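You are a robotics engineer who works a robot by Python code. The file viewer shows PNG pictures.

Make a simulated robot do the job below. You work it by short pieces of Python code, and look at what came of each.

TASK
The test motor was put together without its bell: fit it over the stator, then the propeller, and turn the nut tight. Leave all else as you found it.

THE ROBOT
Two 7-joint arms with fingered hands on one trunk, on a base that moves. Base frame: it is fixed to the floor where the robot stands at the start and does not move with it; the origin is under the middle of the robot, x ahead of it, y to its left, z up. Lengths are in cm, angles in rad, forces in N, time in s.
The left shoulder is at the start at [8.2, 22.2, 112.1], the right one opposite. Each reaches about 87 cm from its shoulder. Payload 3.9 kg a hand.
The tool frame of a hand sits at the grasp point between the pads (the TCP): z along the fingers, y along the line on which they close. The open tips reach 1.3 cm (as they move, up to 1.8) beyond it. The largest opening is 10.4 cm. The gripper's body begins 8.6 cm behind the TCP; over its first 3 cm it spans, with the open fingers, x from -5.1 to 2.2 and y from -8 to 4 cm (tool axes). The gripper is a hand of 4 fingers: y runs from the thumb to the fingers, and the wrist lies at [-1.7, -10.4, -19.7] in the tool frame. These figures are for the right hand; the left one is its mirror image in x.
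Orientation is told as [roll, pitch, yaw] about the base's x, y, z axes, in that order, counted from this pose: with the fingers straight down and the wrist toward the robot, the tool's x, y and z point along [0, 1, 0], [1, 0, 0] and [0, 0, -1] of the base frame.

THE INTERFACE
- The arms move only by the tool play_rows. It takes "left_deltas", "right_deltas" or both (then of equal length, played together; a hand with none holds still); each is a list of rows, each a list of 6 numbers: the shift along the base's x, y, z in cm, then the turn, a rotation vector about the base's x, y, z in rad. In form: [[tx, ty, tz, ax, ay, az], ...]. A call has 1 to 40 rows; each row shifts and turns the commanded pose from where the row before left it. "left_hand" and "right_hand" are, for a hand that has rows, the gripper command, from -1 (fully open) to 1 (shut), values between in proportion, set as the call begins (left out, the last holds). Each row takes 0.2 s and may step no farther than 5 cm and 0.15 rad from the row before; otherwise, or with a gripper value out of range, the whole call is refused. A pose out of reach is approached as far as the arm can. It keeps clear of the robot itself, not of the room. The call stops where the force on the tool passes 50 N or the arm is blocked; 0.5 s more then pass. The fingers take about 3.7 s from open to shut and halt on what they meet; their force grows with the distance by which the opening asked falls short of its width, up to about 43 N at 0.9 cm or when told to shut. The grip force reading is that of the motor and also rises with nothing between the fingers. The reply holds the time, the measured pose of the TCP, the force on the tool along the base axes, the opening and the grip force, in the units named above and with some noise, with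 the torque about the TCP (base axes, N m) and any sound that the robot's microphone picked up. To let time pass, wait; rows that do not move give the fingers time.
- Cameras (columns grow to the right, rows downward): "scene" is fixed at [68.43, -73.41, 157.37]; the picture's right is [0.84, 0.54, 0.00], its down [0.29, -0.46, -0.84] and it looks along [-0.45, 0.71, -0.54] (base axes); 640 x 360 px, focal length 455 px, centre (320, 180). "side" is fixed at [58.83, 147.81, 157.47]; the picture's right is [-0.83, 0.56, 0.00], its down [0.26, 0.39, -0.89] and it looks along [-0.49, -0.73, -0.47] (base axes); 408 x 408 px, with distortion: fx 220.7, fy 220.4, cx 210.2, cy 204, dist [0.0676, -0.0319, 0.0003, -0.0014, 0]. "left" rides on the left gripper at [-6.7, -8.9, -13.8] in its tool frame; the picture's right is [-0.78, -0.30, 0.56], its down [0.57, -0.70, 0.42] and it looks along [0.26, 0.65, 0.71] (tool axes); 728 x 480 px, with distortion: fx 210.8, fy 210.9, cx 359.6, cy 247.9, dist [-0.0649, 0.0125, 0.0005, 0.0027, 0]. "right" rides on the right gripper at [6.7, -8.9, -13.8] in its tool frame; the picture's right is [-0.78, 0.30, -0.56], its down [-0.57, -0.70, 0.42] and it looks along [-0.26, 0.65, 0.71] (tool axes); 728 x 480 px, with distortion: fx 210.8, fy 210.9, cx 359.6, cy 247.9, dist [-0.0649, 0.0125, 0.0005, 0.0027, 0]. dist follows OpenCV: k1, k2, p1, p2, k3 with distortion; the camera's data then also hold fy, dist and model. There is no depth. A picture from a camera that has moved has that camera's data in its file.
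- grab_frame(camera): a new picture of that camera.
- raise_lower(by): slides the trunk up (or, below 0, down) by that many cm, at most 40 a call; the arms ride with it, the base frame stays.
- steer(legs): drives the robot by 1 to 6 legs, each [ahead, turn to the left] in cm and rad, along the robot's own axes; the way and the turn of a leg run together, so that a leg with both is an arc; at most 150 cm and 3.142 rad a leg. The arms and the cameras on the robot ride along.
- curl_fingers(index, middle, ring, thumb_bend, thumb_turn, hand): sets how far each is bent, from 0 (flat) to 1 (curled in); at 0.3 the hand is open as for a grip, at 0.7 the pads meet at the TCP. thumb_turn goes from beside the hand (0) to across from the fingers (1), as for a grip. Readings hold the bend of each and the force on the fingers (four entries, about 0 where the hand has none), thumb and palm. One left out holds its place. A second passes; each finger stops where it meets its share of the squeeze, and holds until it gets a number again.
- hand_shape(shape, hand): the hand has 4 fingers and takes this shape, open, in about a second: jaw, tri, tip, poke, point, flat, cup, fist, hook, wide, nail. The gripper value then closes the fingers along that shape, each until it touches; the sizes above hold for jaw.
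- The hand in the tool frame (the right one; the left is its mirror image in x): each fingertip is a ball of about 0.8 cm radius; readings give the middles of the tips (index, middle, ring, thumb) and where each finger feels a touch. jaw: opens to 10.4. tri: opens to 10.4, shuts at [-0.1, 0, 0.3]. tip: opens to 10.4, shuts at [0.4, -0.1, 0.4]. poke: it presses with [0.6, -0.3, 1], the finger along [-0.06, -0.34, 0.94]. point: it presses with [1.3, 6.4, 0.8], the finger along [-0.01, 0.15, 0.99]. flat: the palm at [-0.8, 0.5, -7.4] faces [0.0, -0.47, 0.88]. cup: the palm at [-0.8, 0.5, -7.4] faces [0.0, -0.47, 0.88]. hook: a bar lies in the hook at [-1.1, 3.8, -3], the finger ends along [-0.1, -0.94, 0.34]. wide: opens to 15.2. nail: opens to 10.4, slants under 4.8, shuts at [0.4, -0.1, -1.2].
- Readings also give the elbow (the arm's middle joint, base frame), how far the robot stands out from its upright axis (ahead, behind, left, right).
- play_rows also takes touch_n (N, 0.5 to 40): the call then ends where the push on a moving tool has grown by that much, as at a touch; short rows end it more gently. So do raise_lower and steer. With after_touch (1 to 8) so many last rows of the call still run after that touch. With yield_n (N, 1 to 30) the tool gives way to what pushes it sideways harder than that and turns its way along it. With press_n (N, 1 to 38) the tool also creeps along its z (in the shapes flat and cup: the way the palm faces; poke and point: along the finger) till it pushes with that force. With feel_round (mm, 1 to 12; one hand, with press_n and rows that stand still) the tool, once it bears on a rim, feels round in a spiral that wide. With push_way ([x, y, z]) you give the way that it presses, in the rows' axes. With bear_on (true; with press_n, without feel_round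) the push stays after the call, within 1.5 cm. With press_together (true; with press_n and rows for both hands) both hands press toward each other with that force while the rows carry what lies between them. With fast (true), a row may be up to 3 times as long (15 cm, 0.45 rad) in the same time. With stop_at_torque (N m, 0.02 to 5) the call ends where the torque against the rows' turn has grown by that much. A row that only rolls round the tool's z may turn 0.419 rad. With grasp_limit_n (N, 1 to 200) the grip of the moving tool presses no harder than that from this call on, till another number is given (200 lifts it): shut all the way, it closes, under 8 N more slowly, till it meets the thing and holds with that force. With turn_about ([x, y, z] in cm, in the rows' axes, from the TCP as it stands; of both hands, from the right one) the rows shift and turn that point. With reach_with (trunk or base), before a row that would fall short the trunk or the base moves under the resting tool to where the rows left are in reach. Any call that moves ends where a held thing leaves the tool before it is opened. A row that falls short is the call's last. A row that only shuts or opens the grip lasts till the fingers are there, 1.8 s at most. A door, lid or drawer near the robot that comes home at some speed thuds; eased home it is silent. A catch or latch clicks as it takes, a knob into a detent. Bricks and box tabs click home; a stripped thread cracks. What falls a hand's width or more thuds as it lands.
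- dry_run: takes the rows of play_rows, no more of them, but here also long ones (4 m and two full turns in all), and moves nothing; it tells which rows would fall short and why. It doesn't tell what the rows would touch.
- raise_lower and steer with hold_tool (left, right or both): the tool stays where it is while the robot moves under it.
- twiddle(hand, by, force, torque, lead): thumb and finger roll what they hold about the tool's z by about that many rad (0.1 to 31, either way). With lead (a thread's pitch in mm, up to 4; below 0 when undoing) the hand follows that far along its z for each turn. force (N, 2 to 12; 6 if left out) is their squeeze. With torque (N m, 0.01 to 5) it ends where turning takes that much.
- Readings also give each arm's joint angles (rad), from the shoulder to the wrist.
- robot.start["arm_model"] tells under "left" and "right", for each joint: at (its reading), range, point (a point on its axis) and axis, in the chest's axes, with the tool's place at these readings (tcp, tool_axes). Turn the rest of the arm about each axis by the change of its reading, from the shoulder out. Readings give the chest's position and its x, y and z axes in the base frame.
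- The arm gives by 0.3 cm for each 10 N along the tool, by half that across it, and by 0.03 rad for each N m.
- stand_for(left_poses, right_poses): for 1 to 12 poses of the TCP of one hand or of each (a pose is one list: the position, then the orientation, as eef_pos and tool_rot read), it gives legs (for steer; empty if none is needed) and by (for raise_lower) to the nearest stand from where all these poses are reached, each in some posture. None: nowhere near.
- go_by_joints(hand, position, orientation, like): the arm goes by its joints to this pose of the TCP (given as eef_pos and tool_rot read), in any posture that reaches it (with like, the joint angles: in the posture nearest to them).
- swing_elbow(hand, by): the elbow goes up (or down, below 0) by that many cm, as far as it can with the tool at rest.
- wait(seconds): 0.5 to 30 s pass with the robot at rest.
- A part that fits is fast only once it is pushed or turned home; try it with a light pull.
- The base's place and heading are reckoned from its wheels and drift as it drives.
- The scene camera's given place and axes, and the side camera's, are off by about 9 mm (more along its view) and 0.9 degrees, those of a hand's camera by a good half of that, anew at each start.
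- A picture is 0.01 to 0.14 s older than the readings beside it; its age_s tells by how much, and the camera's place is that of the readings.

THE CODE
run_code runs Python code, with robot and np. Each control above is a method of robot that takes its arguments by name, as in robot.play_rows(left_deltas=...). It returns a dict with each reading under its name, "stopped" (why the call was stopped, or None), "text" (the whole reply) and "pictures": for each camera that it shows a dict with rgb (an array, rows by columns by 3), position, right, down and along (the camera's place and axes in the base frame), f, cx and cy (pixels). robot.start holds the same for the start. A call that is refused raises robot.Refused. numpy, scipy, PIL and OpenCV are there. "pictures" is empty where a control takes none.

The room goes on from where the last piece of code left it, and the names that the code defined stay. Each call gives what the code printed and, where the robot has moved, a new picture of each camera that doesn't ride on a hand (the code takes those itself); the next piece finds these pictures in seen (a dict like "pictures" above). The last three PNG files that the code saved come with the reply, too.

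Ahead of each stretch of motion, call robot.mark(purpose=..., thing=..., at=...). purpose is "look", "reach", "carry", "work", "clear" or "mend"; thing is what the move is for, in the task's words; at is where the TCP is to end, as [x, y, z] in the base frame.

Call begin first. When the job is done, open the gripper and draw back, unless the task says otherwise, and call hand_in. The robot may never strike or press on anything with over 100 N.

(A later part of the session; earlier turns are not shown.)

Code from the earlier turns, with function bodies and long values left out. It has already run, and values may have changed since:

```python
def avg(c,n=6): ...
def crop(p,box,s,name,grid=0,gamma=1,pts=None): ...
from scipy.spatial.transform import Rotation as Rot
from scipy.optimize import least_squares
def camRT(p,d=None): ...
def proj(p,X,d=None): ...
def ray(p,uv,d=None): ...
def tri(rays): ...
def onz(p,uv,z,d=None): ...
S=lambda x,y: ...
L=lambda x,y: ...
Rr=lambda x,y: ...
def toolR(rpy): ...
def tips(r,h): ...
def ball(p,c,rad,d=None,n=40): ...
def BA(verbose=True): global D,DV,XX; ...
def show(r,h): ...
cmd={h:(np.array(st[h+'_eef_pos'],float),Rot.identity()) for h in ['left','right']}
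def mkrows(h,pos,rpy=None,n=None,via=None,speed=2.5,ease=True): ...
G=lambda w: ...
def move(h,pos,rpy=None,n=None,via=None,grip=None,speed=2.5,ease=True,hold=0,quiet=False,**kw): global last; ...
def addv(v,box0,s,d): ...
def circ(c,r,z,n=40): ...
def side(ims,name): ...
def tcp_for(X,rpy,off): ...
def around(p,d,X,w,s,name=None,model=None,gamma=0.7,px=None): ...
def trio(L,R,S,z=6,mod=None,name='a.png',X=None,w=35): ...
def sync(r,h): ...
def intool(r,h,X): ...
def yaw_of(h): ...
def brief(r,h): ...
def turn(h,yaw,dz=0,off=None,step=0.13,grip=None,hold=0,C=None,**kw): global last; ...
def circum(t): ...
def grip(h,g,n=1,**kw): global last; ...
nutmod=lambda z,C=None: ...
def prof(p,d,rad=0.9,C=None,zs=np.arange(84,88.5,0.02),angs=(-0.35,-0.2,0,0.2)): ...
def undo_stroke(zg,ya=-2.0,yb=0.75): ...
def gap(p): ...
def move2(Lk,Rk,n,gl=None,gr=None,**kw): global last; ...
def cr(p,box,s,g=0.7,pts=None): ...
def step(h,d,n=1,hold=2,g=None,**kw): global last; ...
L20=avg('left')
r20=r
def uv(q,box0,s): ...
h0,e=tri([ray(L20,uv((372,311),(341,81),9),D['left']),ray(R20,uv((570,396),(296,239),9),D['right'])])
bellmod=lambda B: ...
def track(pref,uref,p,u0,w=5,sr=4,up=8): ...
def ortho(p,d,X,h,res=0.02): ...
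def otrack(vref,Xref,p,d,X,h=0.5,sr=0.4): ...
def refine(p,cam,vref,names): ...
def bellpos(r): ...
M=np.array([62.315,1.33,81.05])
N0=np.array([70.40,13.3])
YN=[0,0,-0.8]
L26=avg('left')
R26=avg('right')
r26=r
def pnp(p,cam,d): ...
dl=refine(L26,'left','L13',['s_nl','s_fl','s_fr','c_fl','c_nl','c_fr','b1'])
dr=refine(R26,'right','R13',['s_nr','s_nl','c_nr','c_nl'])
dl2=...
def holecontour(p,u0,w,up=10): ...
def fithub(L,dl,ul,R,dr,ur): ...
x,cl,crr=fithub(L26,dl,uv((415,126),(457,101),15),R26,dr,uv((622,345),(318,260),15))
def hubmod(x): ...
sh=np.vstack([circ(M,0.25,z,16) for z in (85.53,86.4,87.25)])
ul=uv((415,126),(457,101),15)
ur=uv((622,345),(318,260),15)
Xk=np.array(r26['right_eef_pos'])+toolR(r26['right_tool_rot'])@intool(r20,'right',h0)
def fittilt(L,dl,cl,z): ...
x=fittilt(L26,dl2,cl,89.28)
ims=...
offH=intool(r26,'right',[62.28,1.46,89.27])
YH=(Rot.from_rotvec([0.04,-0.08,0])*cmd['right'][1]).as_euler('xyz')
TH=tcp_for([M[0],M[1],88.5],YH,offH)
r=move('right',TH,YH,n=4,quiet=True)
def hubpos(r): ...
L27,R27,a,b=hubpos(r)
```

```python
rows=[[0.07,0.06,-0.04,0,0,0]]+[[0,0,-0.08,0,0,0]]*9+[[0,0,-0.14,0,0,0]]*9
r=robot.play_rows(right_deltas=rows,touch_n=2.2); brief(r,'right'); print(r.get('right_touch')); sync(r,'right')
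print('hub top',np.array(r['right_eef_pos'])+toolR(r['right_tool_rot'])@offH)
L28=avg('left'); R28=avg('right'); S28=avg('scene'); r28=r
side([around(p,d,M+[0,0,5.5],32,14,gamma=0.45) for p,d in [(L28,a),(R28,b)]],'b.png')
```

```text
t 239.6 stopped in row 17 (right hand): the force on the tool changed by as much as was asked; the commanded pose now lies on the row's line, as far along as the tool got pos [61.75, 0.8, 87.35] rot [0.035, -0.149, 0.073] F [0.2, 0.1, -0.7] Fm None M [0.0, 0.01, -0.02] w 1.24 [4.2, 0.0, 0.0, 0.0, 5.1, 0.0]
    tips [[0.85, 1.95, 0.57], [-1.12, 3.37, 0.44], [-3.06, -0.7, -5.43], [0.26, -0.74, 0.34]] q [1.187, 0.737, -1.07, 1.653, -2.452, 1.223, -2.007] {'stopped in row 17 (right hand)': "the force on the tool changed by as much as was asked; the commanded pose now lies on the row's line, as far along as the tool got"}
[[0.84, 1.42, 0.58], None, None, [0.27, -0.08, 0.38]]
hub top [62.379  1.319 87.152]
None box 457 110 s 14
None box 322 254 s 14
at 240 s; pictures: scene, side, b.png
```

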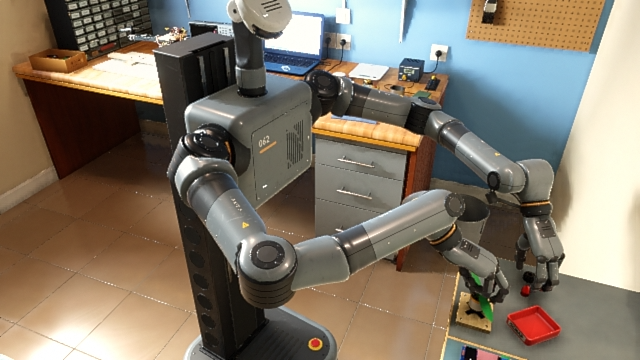

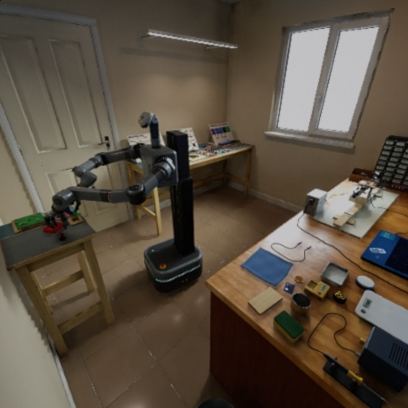

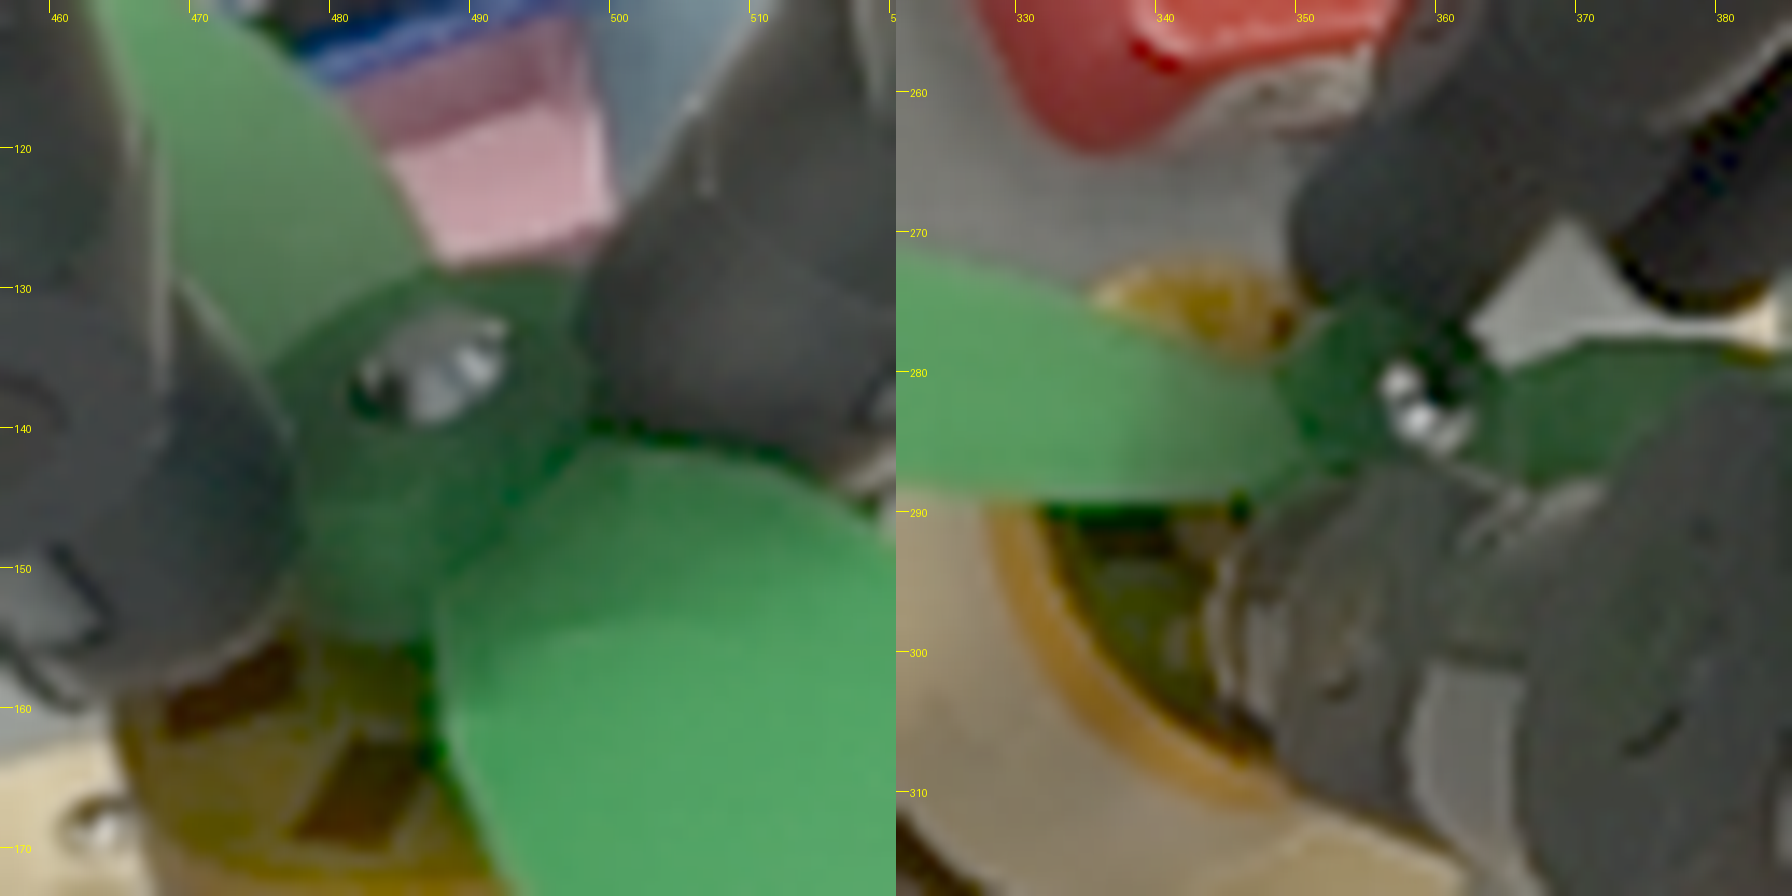

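```python
rows=[[-0.03,0,-0.1,0,0,0]]+[[0,0,-0.11,0,0,0]]*8
r=robot.play_rows(right_deltas=rows,touch_n=4); brief(r,'right'); print(r.get('right_touch')); sync(r,'right')
print('hub top',np.array(r['right_eef_pos'])+toolR(r['right_tool_rot'])@offH)
L28=avg('left'); R28=avg('right'); S28=avg('scene'); r28=r
side([around(p,d,M+[0,0,5],32,14,gamma=0.45) for p,d in [(L28,a),(R28,b)]],'b.png')
```

```text
t 241.3 stopped in row 6 (right hand): the force on the tool changed by as much as was asked; the commanded pose now lies on the row's line, as far along as the tool got pos [61.7, 0.84, 87.1] rot [0.035, -0.15, 0.073] F [3.0, 0.8, 1.8] Fm None M [0.01, -0.01, 0.01] w 1.4 [3.0, 0.1, 0.1, 0.0, 1.8, 0.1]
    tips [[0.83, 1.78, 0.61], [-1.12, 3.37, 0.44], [-3.06, -0.7, -5.43], [0.27, -1.0, 0.27]] q [1.187, 0.735, -1.073, 1.653, -2.457, 1.22, -2.002] {'stopped in row 6 (right hand)': "the force on the tool changed by as much as was asked; the commanded pose now lies on the row's line, as far along as the tool got"}
[[0.71, 1.2, 0.54], None, None, [0.49, -1.13, 1.19]]
hub top [62.329  1.359 86.902]
None box 458 115 s 14
None box 321 256 s 14
at 241 s; pictures: scene, side, b.png
```

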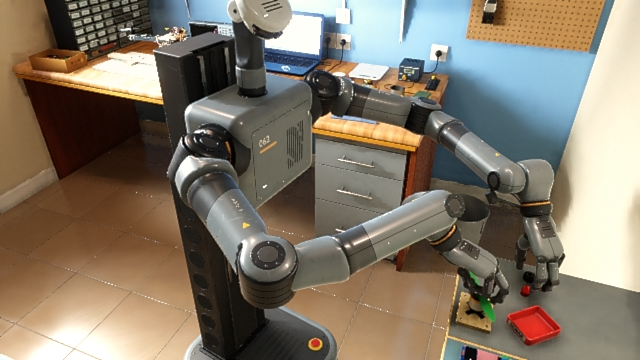

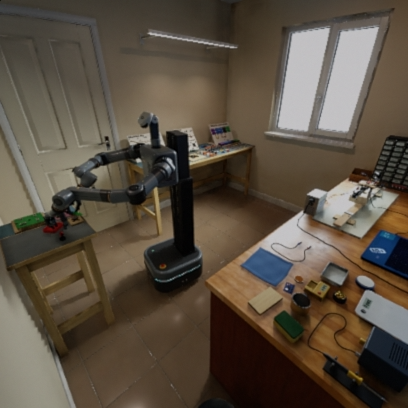

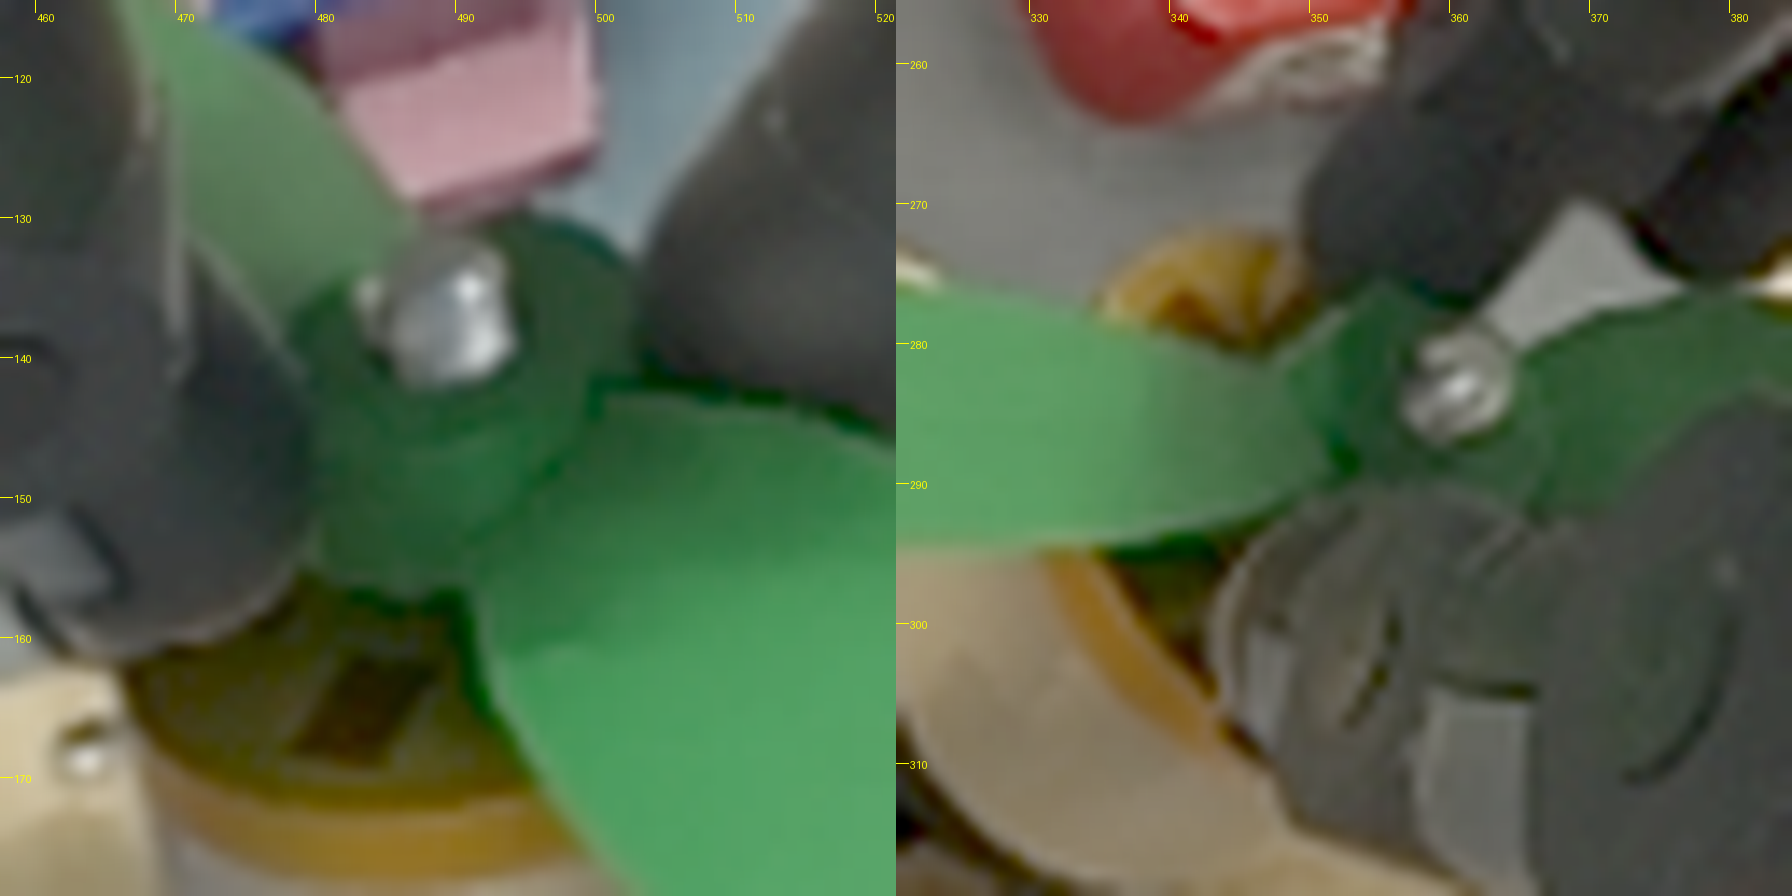

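```python
robot.mark(purpose='clear',thing='propeller',at=[66,-19,95])
r=robot.play_rows(right_deltas=[[0.03,0,0.08,0,0,0]]*5,right_hand=G(4.2)); brief(r,'right'); sync(r,'right')
L29=avg('left'); R29=avg('right'); S29=avg('scene'); r29=r
a=refine(L29,'left','L26',['s_nl','s_fl','s_fr','c_fl','c_nl','c_fr','b1']); b=refine(R29,'right','R26',['s_nr','s_nl','c_nr','c_nl'])
seat=np.vstack([circ(M,0.77,85.53),circ(M,0.77,86.33)])
side([around(p,d,M+[0,0,5],32,14,gamma=0.45,model=seat) for p,d in [(L29,a),(R29,b)]],'b.png')
side([around(p,d,[N0[0],N0[1],81.2],22,12,model=nutmod(80.03,N0)) for p,d in [(L29,a),(R29,b),(S29,D['scene'])]],'c.png')
```

```text
t 243.7 None pos [61.74, 0.74, 87.48] rot [0.035, -0.15, 0.073] F [0.9, -0.3, 0.3] Fm None M [0.0, 0.03, -0.02] w 4.25 [0.0, 0.0, 0.0, 0.1, 0.0, 0.1]
    tips [[0.89, 2.93, 0.34], [-1.11, 2.91, 0.37], [-3.06, -0.7, -5.43], [0.03, -2.83, 0.23]] q [1.192, 0.74, -1.07, 1.655, -2.449, 1.225, -2.007] {}
  refine left 7 [-0.006  0.002  0.011] res 0.21
  refine right 3 [-0.078  0.001  0.1  ] res 0.39
None box 458 116 s 14
None box 318 256 s 14
None box 356 279 s 12
None box 250 179 s 12
None box 503 268 s 12
at 244 s; pictures: scene, side, b.png, c.png
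```

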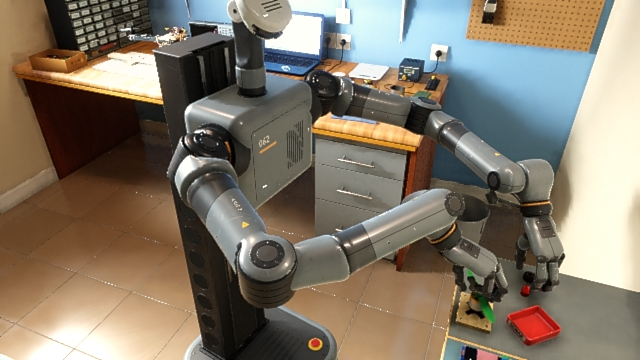

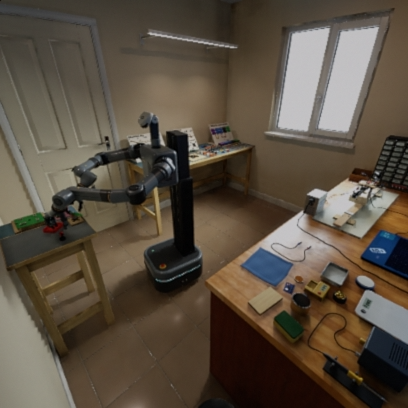

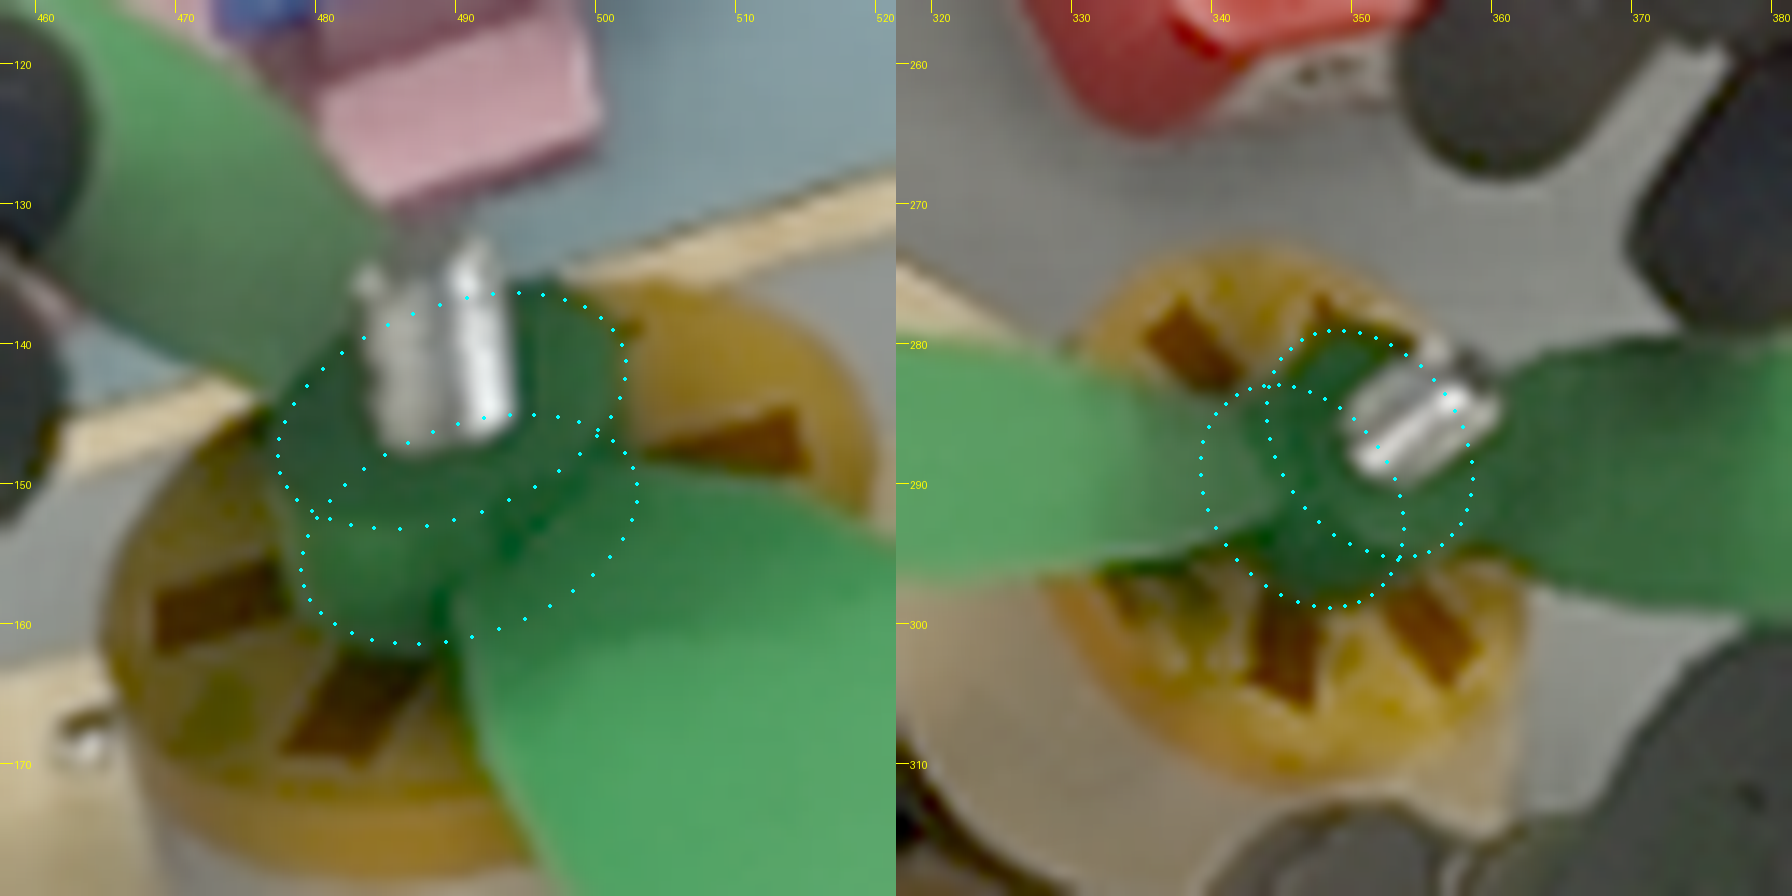

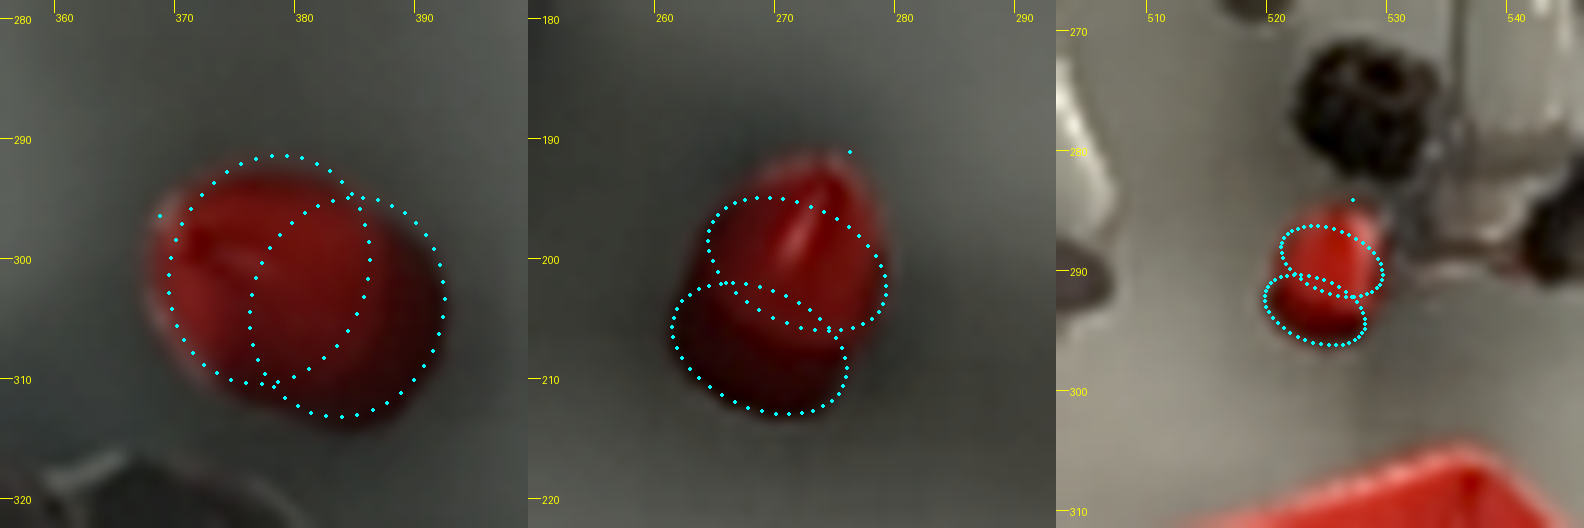

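```python
N0=np.array([70.34,13.36]); offT=np.array([0.16,0.1,0.38])
TN=tcp_for([N0[0],N0[1],80.9],YN,offT); print(TN)
sync(r,'left'); pr=cmd['right'][0]
robot.mark(purpose='reach',thing='nut',at=TN.tolist())
r=move2(dict(pos=TN+[0,0,0.7],rpy=YN,via=[TN+[0,0,3.5]]),dict(pos=[63,-25,97],rpy=[0,0,0.25],via=[pr+[0,0,6],pr+[0,-2,11]]),n=12,gl=G(2.7))
e=np.array(r['left_eef_pos'])-cmd['left'][0]; print(e)
r=move('left',TN-0.7*e*[1,1,0],n=5,touch_n=3,ease=False,quiet=True); brief(r,'left')
print(intool(r,'left',[N0[0],N0[1],80.03]))
L30=avg('left'); S30=avg('scene'); r30=r
side([around(p,d,[N0[0],N0[1],81.2],30,12,model=nutmod(80.03,N0)) for p,d in [(L30,D['left']),(S30,D['scene'])]],'c.png')
```

```text
[70.156 13.32  81.28 ]
t 246.4 None pos [70.38, 13.36, 81.91] rot [0.002, -0.001, -0.806] F [0.1, 0.7, 0.5] Fm None M [0.05, 0.0, 0.01] w 2.8 [0.0, 0.0, 0.0, 0.0, 0.0, 0.1]
    tips [[-0.9, 2.18, 0.44], [1.13, 2.21, 0.41], [2.99, -0.68, -5.37], [0.01, -2.23, 0.29]] q [1.033, 0.812, -1.005, 1.368, 1.368, -0.892, -0.14] {}
t 246.4 None pos [63.28, -25.16, 97.03] rot [-0.001, -0.003, 0.246] F [-0.4, 0.0, -0.2] Fm None M [0.01, 0.0, 0.0] w 4.21 [0.0, 0.0, 0.0, 0.0, 0.1, 0.1]
    tips [[0.89, 2.93, 0.34], [-1.11, 2.91, 0.37], [-3.06, -0.7, -5.43], [0.03, -2.83, 0.23]] q [1.021, 1.325, -0.806, 1.555, -1.714, 1.08, -2.922] {}
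[ 0.224  0.04  -0.07 ]
t 247.7 None pos [70.04, 13.39, 81.31] rot [0.004, -0.001, -0.806] F [0.5, 0.0, -0.1] Fm None M [-0.03, 0.0, 0.0] w 2.8 [0.0, 0.0, 0.0, 0.0, 0.0, 0.0]
    tips [[-0.9, 2.18, 0.44], [1.13, 2.21, 0.41], [2.99, -0.68, -5.37], [0.01, -2.23, 0.29]] q [1.021, 0.813, -1.009, 1.377, 1.358, -0.881, -0.136] {}
[0.191 0.228 1.281]
None box 324 255 s 12
None box 495 259 s 12
at 248 s; pictures: scene, side, c.png
```

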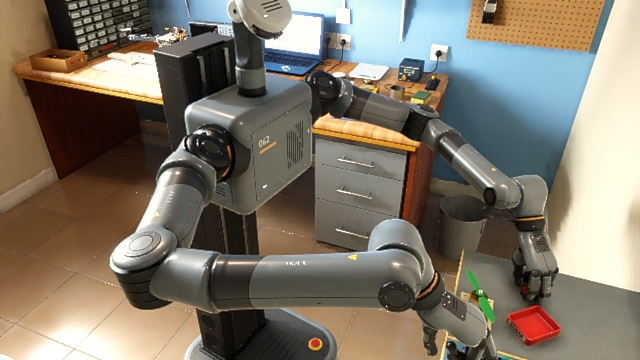

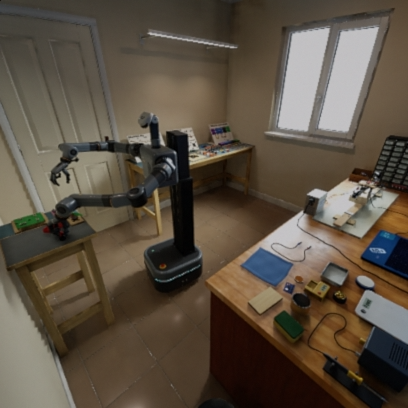

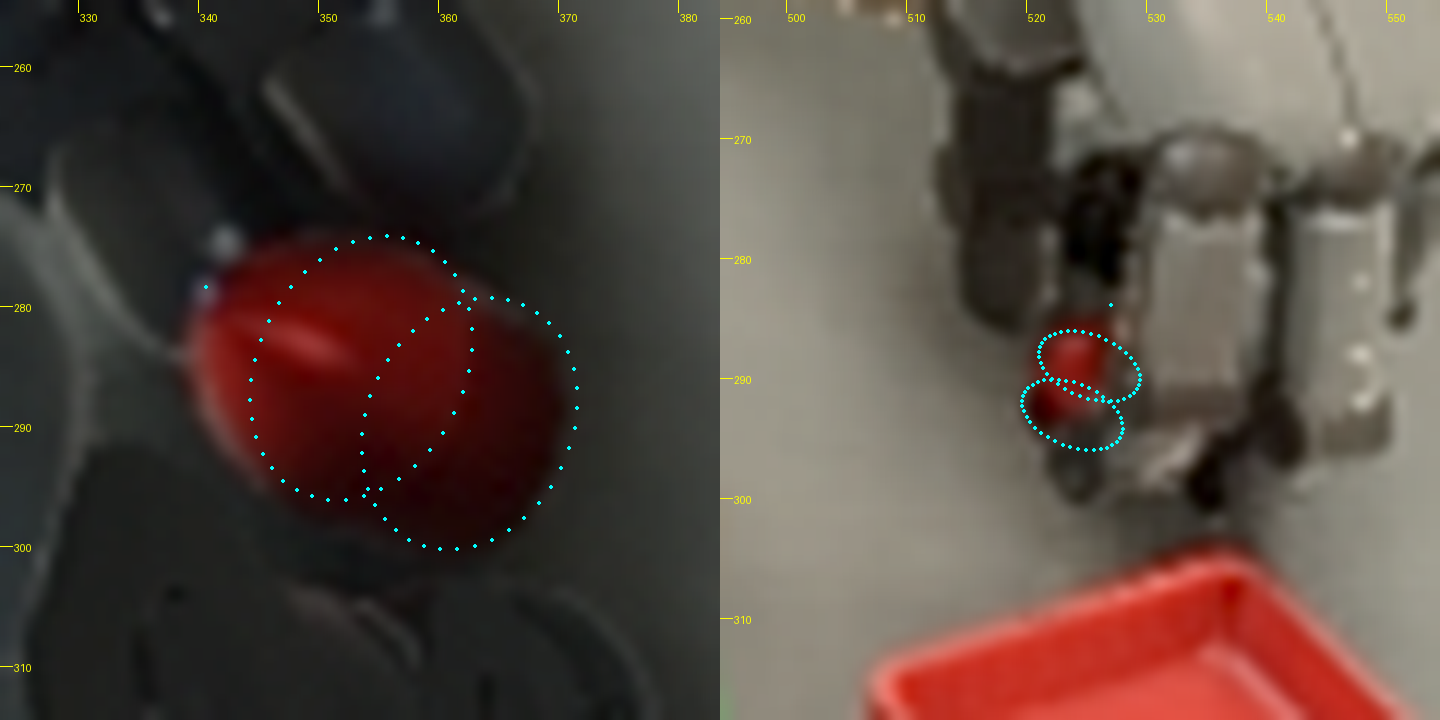

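```python
r=grip('left',1,n=2,grasp_limit_n=11); print(r.get('left_touch'),circum(r['left_fingertips']))
L31=avg('left'); r31=r
f=r['left_finger forces']; assert min(f[0],f[1],f[4])>1.5 and r['left_gripper_width']>0.7
YS=[0,0,-0.2]; offN=np.array([0.16,0.08,1.28])
TS=tcp_for([M[0],M[1],88.0],YS,offN)
robot.mark(purpose='carry',thing='nut',at=(TS-[0,0,1.25]).tolist())
p=cmd['left'][0]
r=move('left',TS,YS,via=[p+[0,0,7],p+[-1,-1,13],TS+[0,0,4]],n=14,quiet=True); brief(r,'left'); print(r.get('left_touch'),circum(r['left_fingertips']))
L32=avg('left'); R32=avg('right'); S32=avg('scene'); r32=r
a=refine(L32,'left','L23',['s_nr','s_nl','s_fr','c_nr','c_nl','b1']); b=refine(R32,'right','R10',['s_nr','s_nl','c_nr','c_nl','b1'])
Xn=np.array(r['left_eef_pos'])+toolR(r['left_tool_rot'])@offN; print(Xn)
md=np.vstack([nutmod(Xn[2],Xn),circ(M,0.25,86.4,12),circ(M,0.25,87.25,12)])
side([around(p,d,M+[0,0,7.3],w,s,gamma=0.5,model=md) for p,d,w,s in [(L32,a,30,11),(R32,b,30,11),(S32,D['scene'],18,16)]],'b.png')
side([around(p,d,M+[0,0,7.3],w,s,gamma=0.5) for p,d,w,s in [(L32,a,30,11),(R32,b,30,11),(S32,D['scene'],18,16)]],'a.png')
```

```text
t 249.6 None pos [70.04, 13.38, 81.31] rot [0.002, -0.001, -0.806] F [-0.8, -0.3, -0.2] Fm [-0.08, 0.08, 0.14] M [0.01, 0.01, 0.0] w 1.28 [4.4, 4.3, 0.0, 0.0, 8.2, 0.0]
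    tips [[-0.89, 1.31, 0.39], [1.13, 1.28, 0.32], [2.99, -0.66, -6.19], [-0.02, -1.43, 0.12]] q [1.021, 0.813, -1.009, 1.377, 1.36, -0.881, -0.136] {}
[[-0.56, 0.87, 0.28], [0.73, 0.92, 0.34], None, [0.07, -0.78, 0.08]] (array([0.103, 0.117]), np.float64(1.5518609699493298))
t 252.9 None pos [62.06, 1.12, 89.23] rot [0.0, 0.0, -0.201] F [0.8, -0.2, 0.8] Fm None M [-0.03, 0.01, -0.01] w 1.28 [4.5, 4.3, 0.0, 0.1, 8.1, 0.1]
    tips [[-0.89, 1.31, 0.39], [1.13, 1.28, 0.32], [2.98, -0.52, -6.54], [-0.02, -1.43, 0.12]] q [1.115, 0.74, -1.119, 1.827, 0.744, -1.3, 1.119] {}
[[-0.53, 0.76, 0.31], [0.64, 0.94, 0.26], None, [0.14, -0.79, 0.05]] (array([0.103, 0.117]), np.float64(1.5518609699493298))
  refine left 6 [-0.028  0.011  0.008] res 0.27
  refine right 5 [0.004 0.046 0.043] res 0.44999999999999996
[62.17   1.261 87.95 ]
None box 330 261 s 11
None box 105 106 s 11
None box 464 268 s 16
None box 330 261 s 11
None box 105 106 s 11
None box 464 268 s 16
at 253 s; pictures: scene, side, b.png, a.png
```

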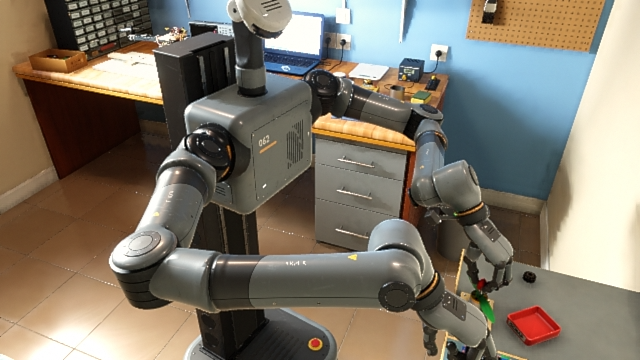

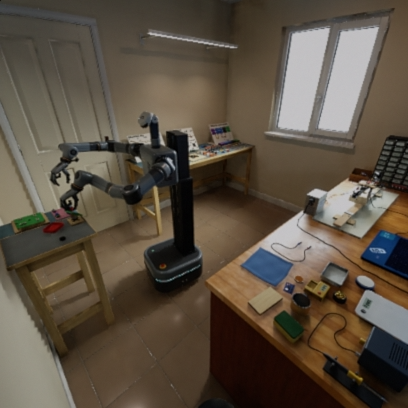

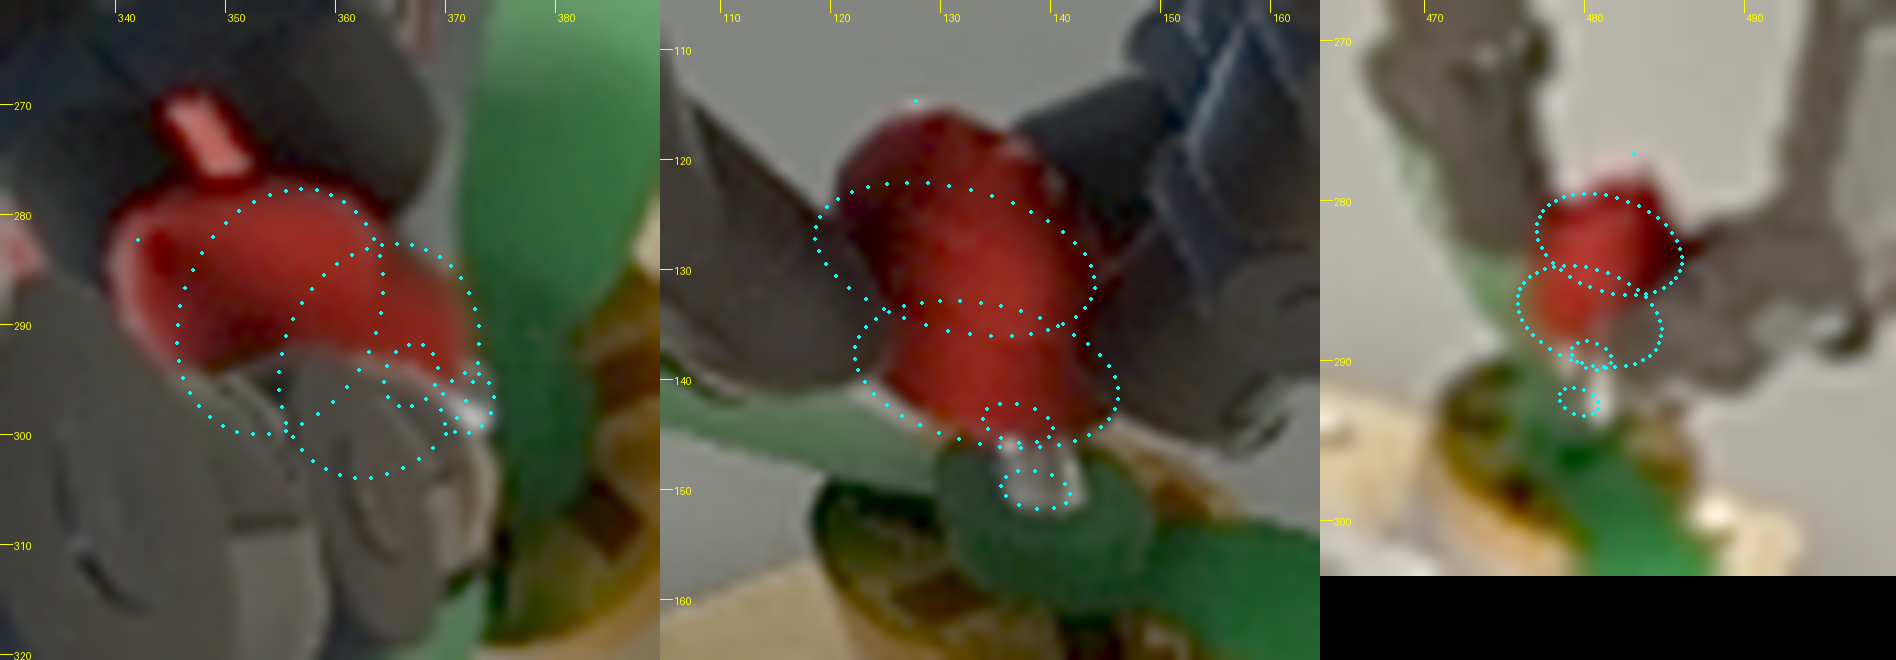

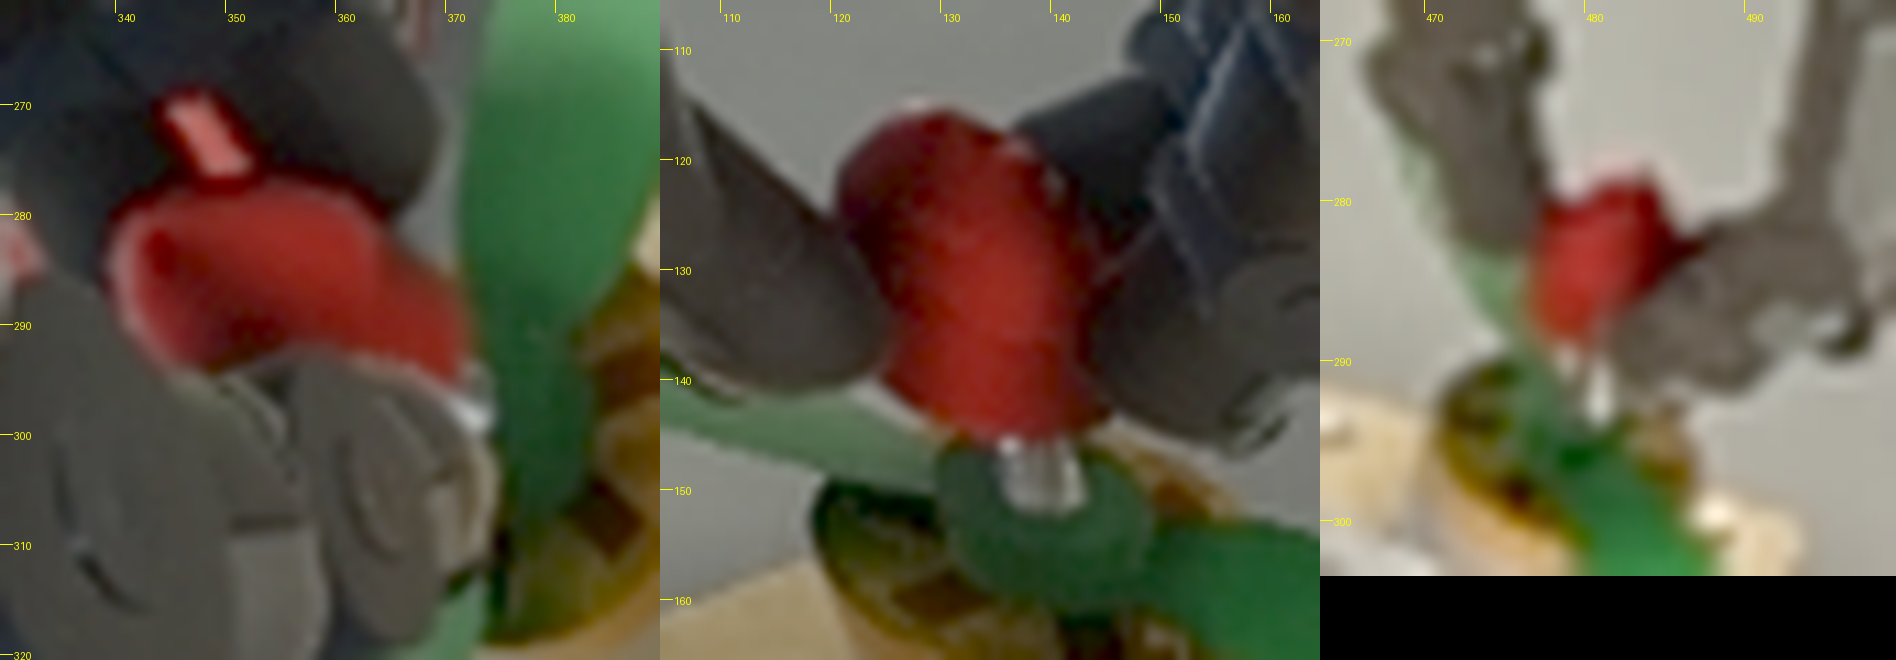

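```python
sync(r,'left')
offN=intool(r,'left',[62.21,1.29,87.97]); print(offN)
rows=[[0.08,0.03,-0.1,0,0,0],[0.05,0.02,-0.15,0,0,0]]+[[0,0,-0.1,0,0,0]]*13
r=robot.play_rows(left_deltas=rows,touch_n=3.5); brief(r,'left'); print(r.get('left_touch')); sync(r,'left')
L33=avg('left'); R33=avg('right'); S33=avg('scene'); r33=r
a=refine(L33,'left','L23',['s_nr','s_nl','s_fr','c_nr','c_nl','b1']); b=refine(R33,'right','R10',['s_nr','s_nl','c_nr','c_nl','b1'])
Xn=np.array(r['left_eef_pos'])+toolR(r['left_tool_rot'])@offN; print(Xn)
md=np.vstack([nutmod(Xn[2],M),circ(M,0.77,86.33,24)])
side([around(p,d,M+[0,0,6.5],w,s,gamma=0.5,model=md) for p,d,w,s in [(L33,a,30,11),(R33,b,30,11),(S33,D['scene'],18,16)]],'b.png')
side([around(p,d,M+[0,0,6.5],w,s,gamma=0.5) for p,d,w,s in [(L33,a,30,11),(R33,b,30,11),(S33,D['scene'],18,16)]],'a.png')
```

```text
[0.197 0.113 1.26 ]
t 255.6 stopped in row 11 (left hand): the force on the tool changed by as much as was asked; the commanded pose now lies on the row's line, as far along as the tool got pos [62.27, 1.36, 88.49] rot [-0.002, 0.0, -0.202] F [0.1, -1.5, 0.4] Fm None M [-0.05, 0.05, -0.01] w 1.25 [5.3, 3.7, 0.0, 0.1, 8.6, 0.0]
    tips [[-0.85, 1.24, 0.38], [1.13, 1.28, 0.32], [2.98, -0.52, -6.54], [-0.02, -1.43, 0.12]] q [1.101, 0.737, -1.124, 1.813, 0.731, -1.283, 1.114] {'stopped in row 11 (left hand)': "the force on the tool changed by as much as was asked; the commanded pose now lies on the row's line, as far along as the tool got"}
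[[-0.53, 0.82, 0.34], [0.69, 0.88, 0.31], None, [0.13, -0.78, 0.17]]
  refine left 6 [ 0.095 -0.082  0.041] res 0.24
  refine right 5 [0.012 0.04  0.046] res 0.44999999999999996
[62.42   1.527 87.23 ]
None box 333 262 s 11
None box 107 112 s 11
None box 463 271 s 16
None box 333 262 s 11
None box 107 112 s 11
None box 463 271 s 16
at 256 s; pictures: scene, side, b.png, a.png
```

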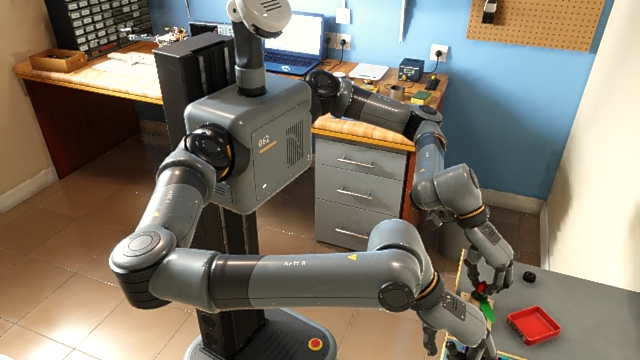

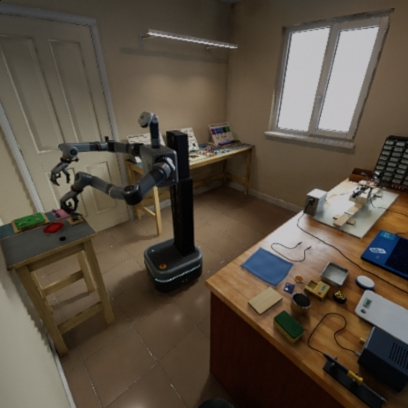

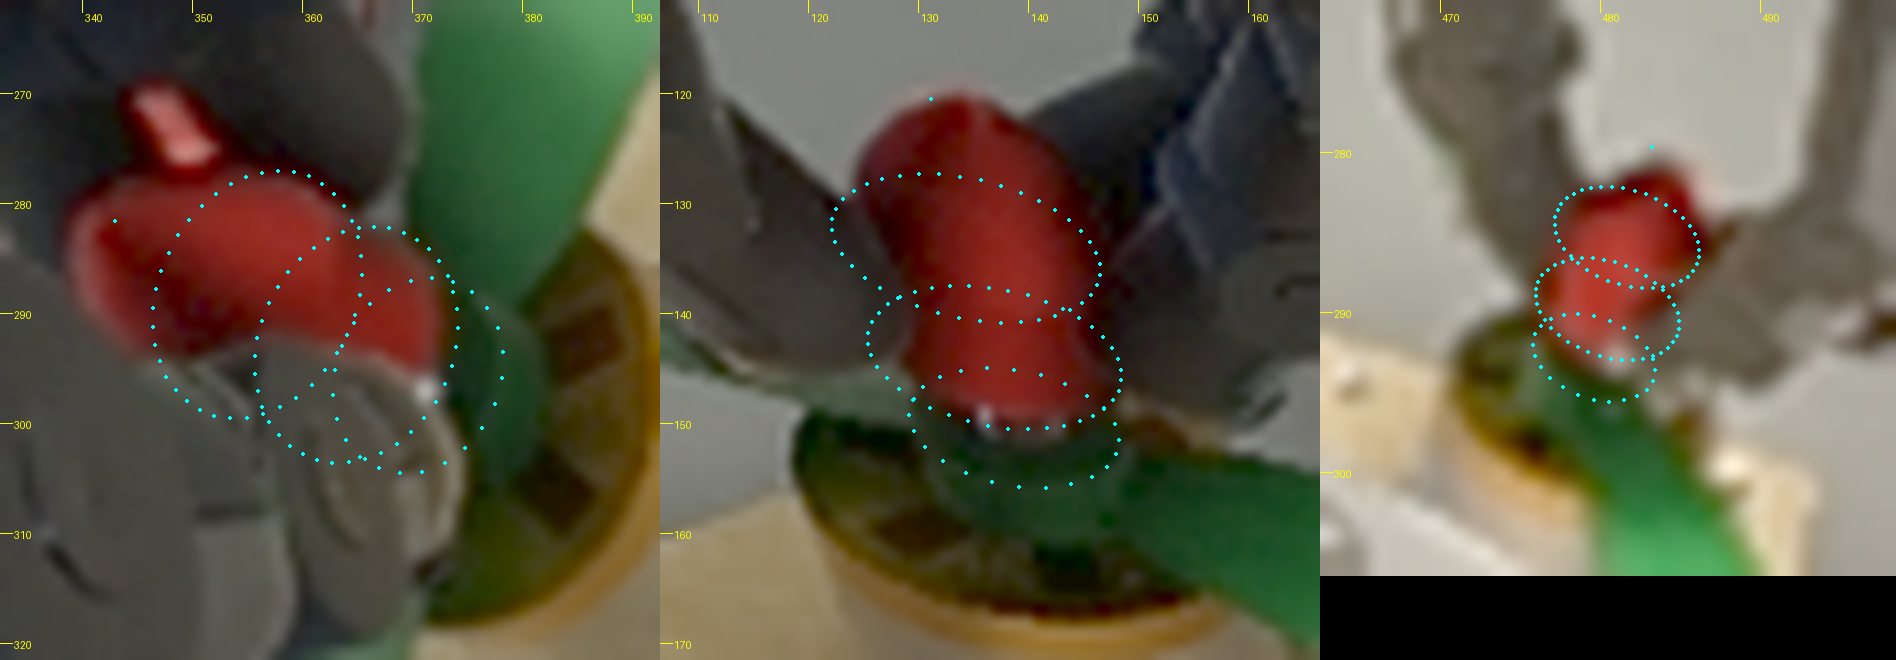

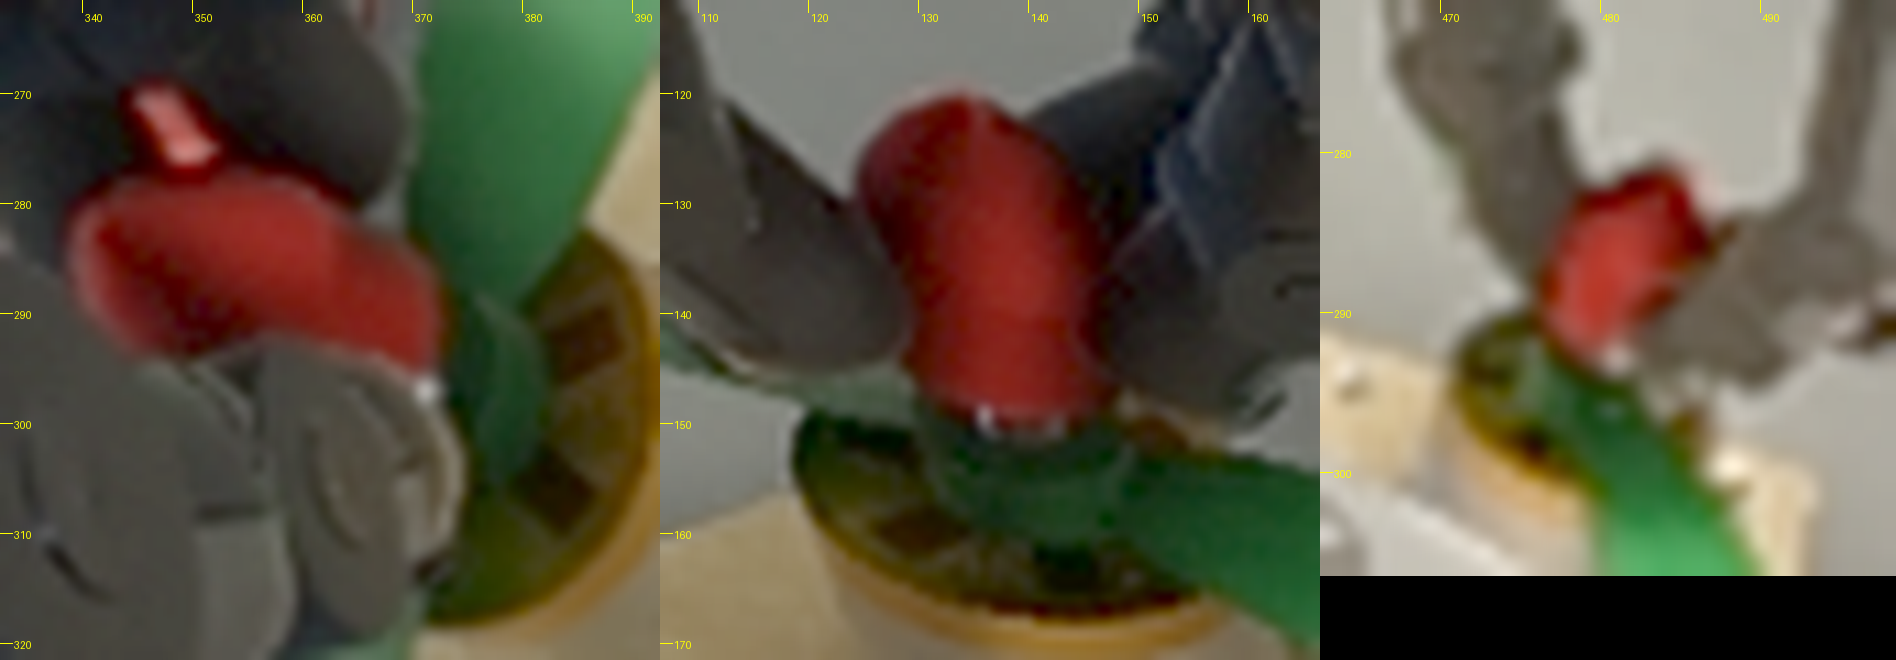

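```python
rows=[[-0.06,-0.08,0,0,0,0],[-0.05,-0.07,-0.02,0,0,0]]+[[0,0,-0.08,0,0,0]]*10
r=robot.play_rows(left_deltas=rows,touch_n=4.5); brief(r,'left'); print(r.get('left_touch')); sync(r,'left')
def nutlook(r):
    L=avg('left'); R=avg('right'); S_=avg('scene')
    a=refine(L,'left','L23',['s_nr','s_nl','s_fr','c_nr','c_nl','b1']); b=refine(R,'right','R10',['s_nr','s_nl','c_nr','c_nl','b1'])
    Xn=np.array(r['left_eef_pos'])+toolR(r['left_tool_rot'])@offN; print('nut bottom',Xn)
    md=np.vstack([nutmod(Xn[2],M),circ(M,0.77,86.33,24)])
    side([around(p,d,M+[0,0,6.5],w,s,gamma=0.5,model=md) for p,d,w,s in [(L,a,30,11),(R,b,30,11),(S_,D['scene'],18,16)]],'b.png')
    side([around(p,d,M+[0,0,6.5],w,s,gamma=0.5) for p,d,w,s in [(L,a,30,11),(R,b,30,11),(S_,D['scene'],18,16)]],'a.png')
    return L,R,S_,a,b
L34,R34,S34,a,b=nutlook(r)
```

```text
t 258.5 stopped in row 12 (left hand): the force on the tool changed by as much as was asked; the commanded pose now lies on the row's line, as far along as the tool got pos [62.31, 1.17, 88.18] rot [0.0, -0.006, -0.201] F [-0.7, -0.5, 0.8] Fm None M [0.05, -0.04, 0.01] w 1.23 [5.2, 5.0, 0.0, 0.0, 9.2, 0.1]
    tips [[-0.79, 1.28, 0.34], [1.13, 1.28, 0.32], [3.0, -0.38, -6.39], [0.1, -1.36, 0.27]] q [1.094, 0.731, -1.129, 1.815, 0.712, -1.279, 1.124] {'stopped in row 12 (left hand)': "the force on the tool changed by as much as was asked; the commanded pose now lies on the row's line, as far along as the tool got"}
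[[-0.5, 0.69, 0.32], [0.68, 0.78, 0.32], None, [0.11, -0.81, 0.1]]
  refine left 6 [0.011 0.029 0.094] res 0.39
  refine right 5 [0.03  0.044 0.033] res 0.54
nut bottom [62.467  1.338 86.921]
None box 328 261 s 11
None box 107 112 s 11
None box 463 271 s 16
None box 328 261 s 11
None box 107 112 s 11
None box 463 271 s 16
at 258 s; pictures: scene, side, b.png, a.png
```

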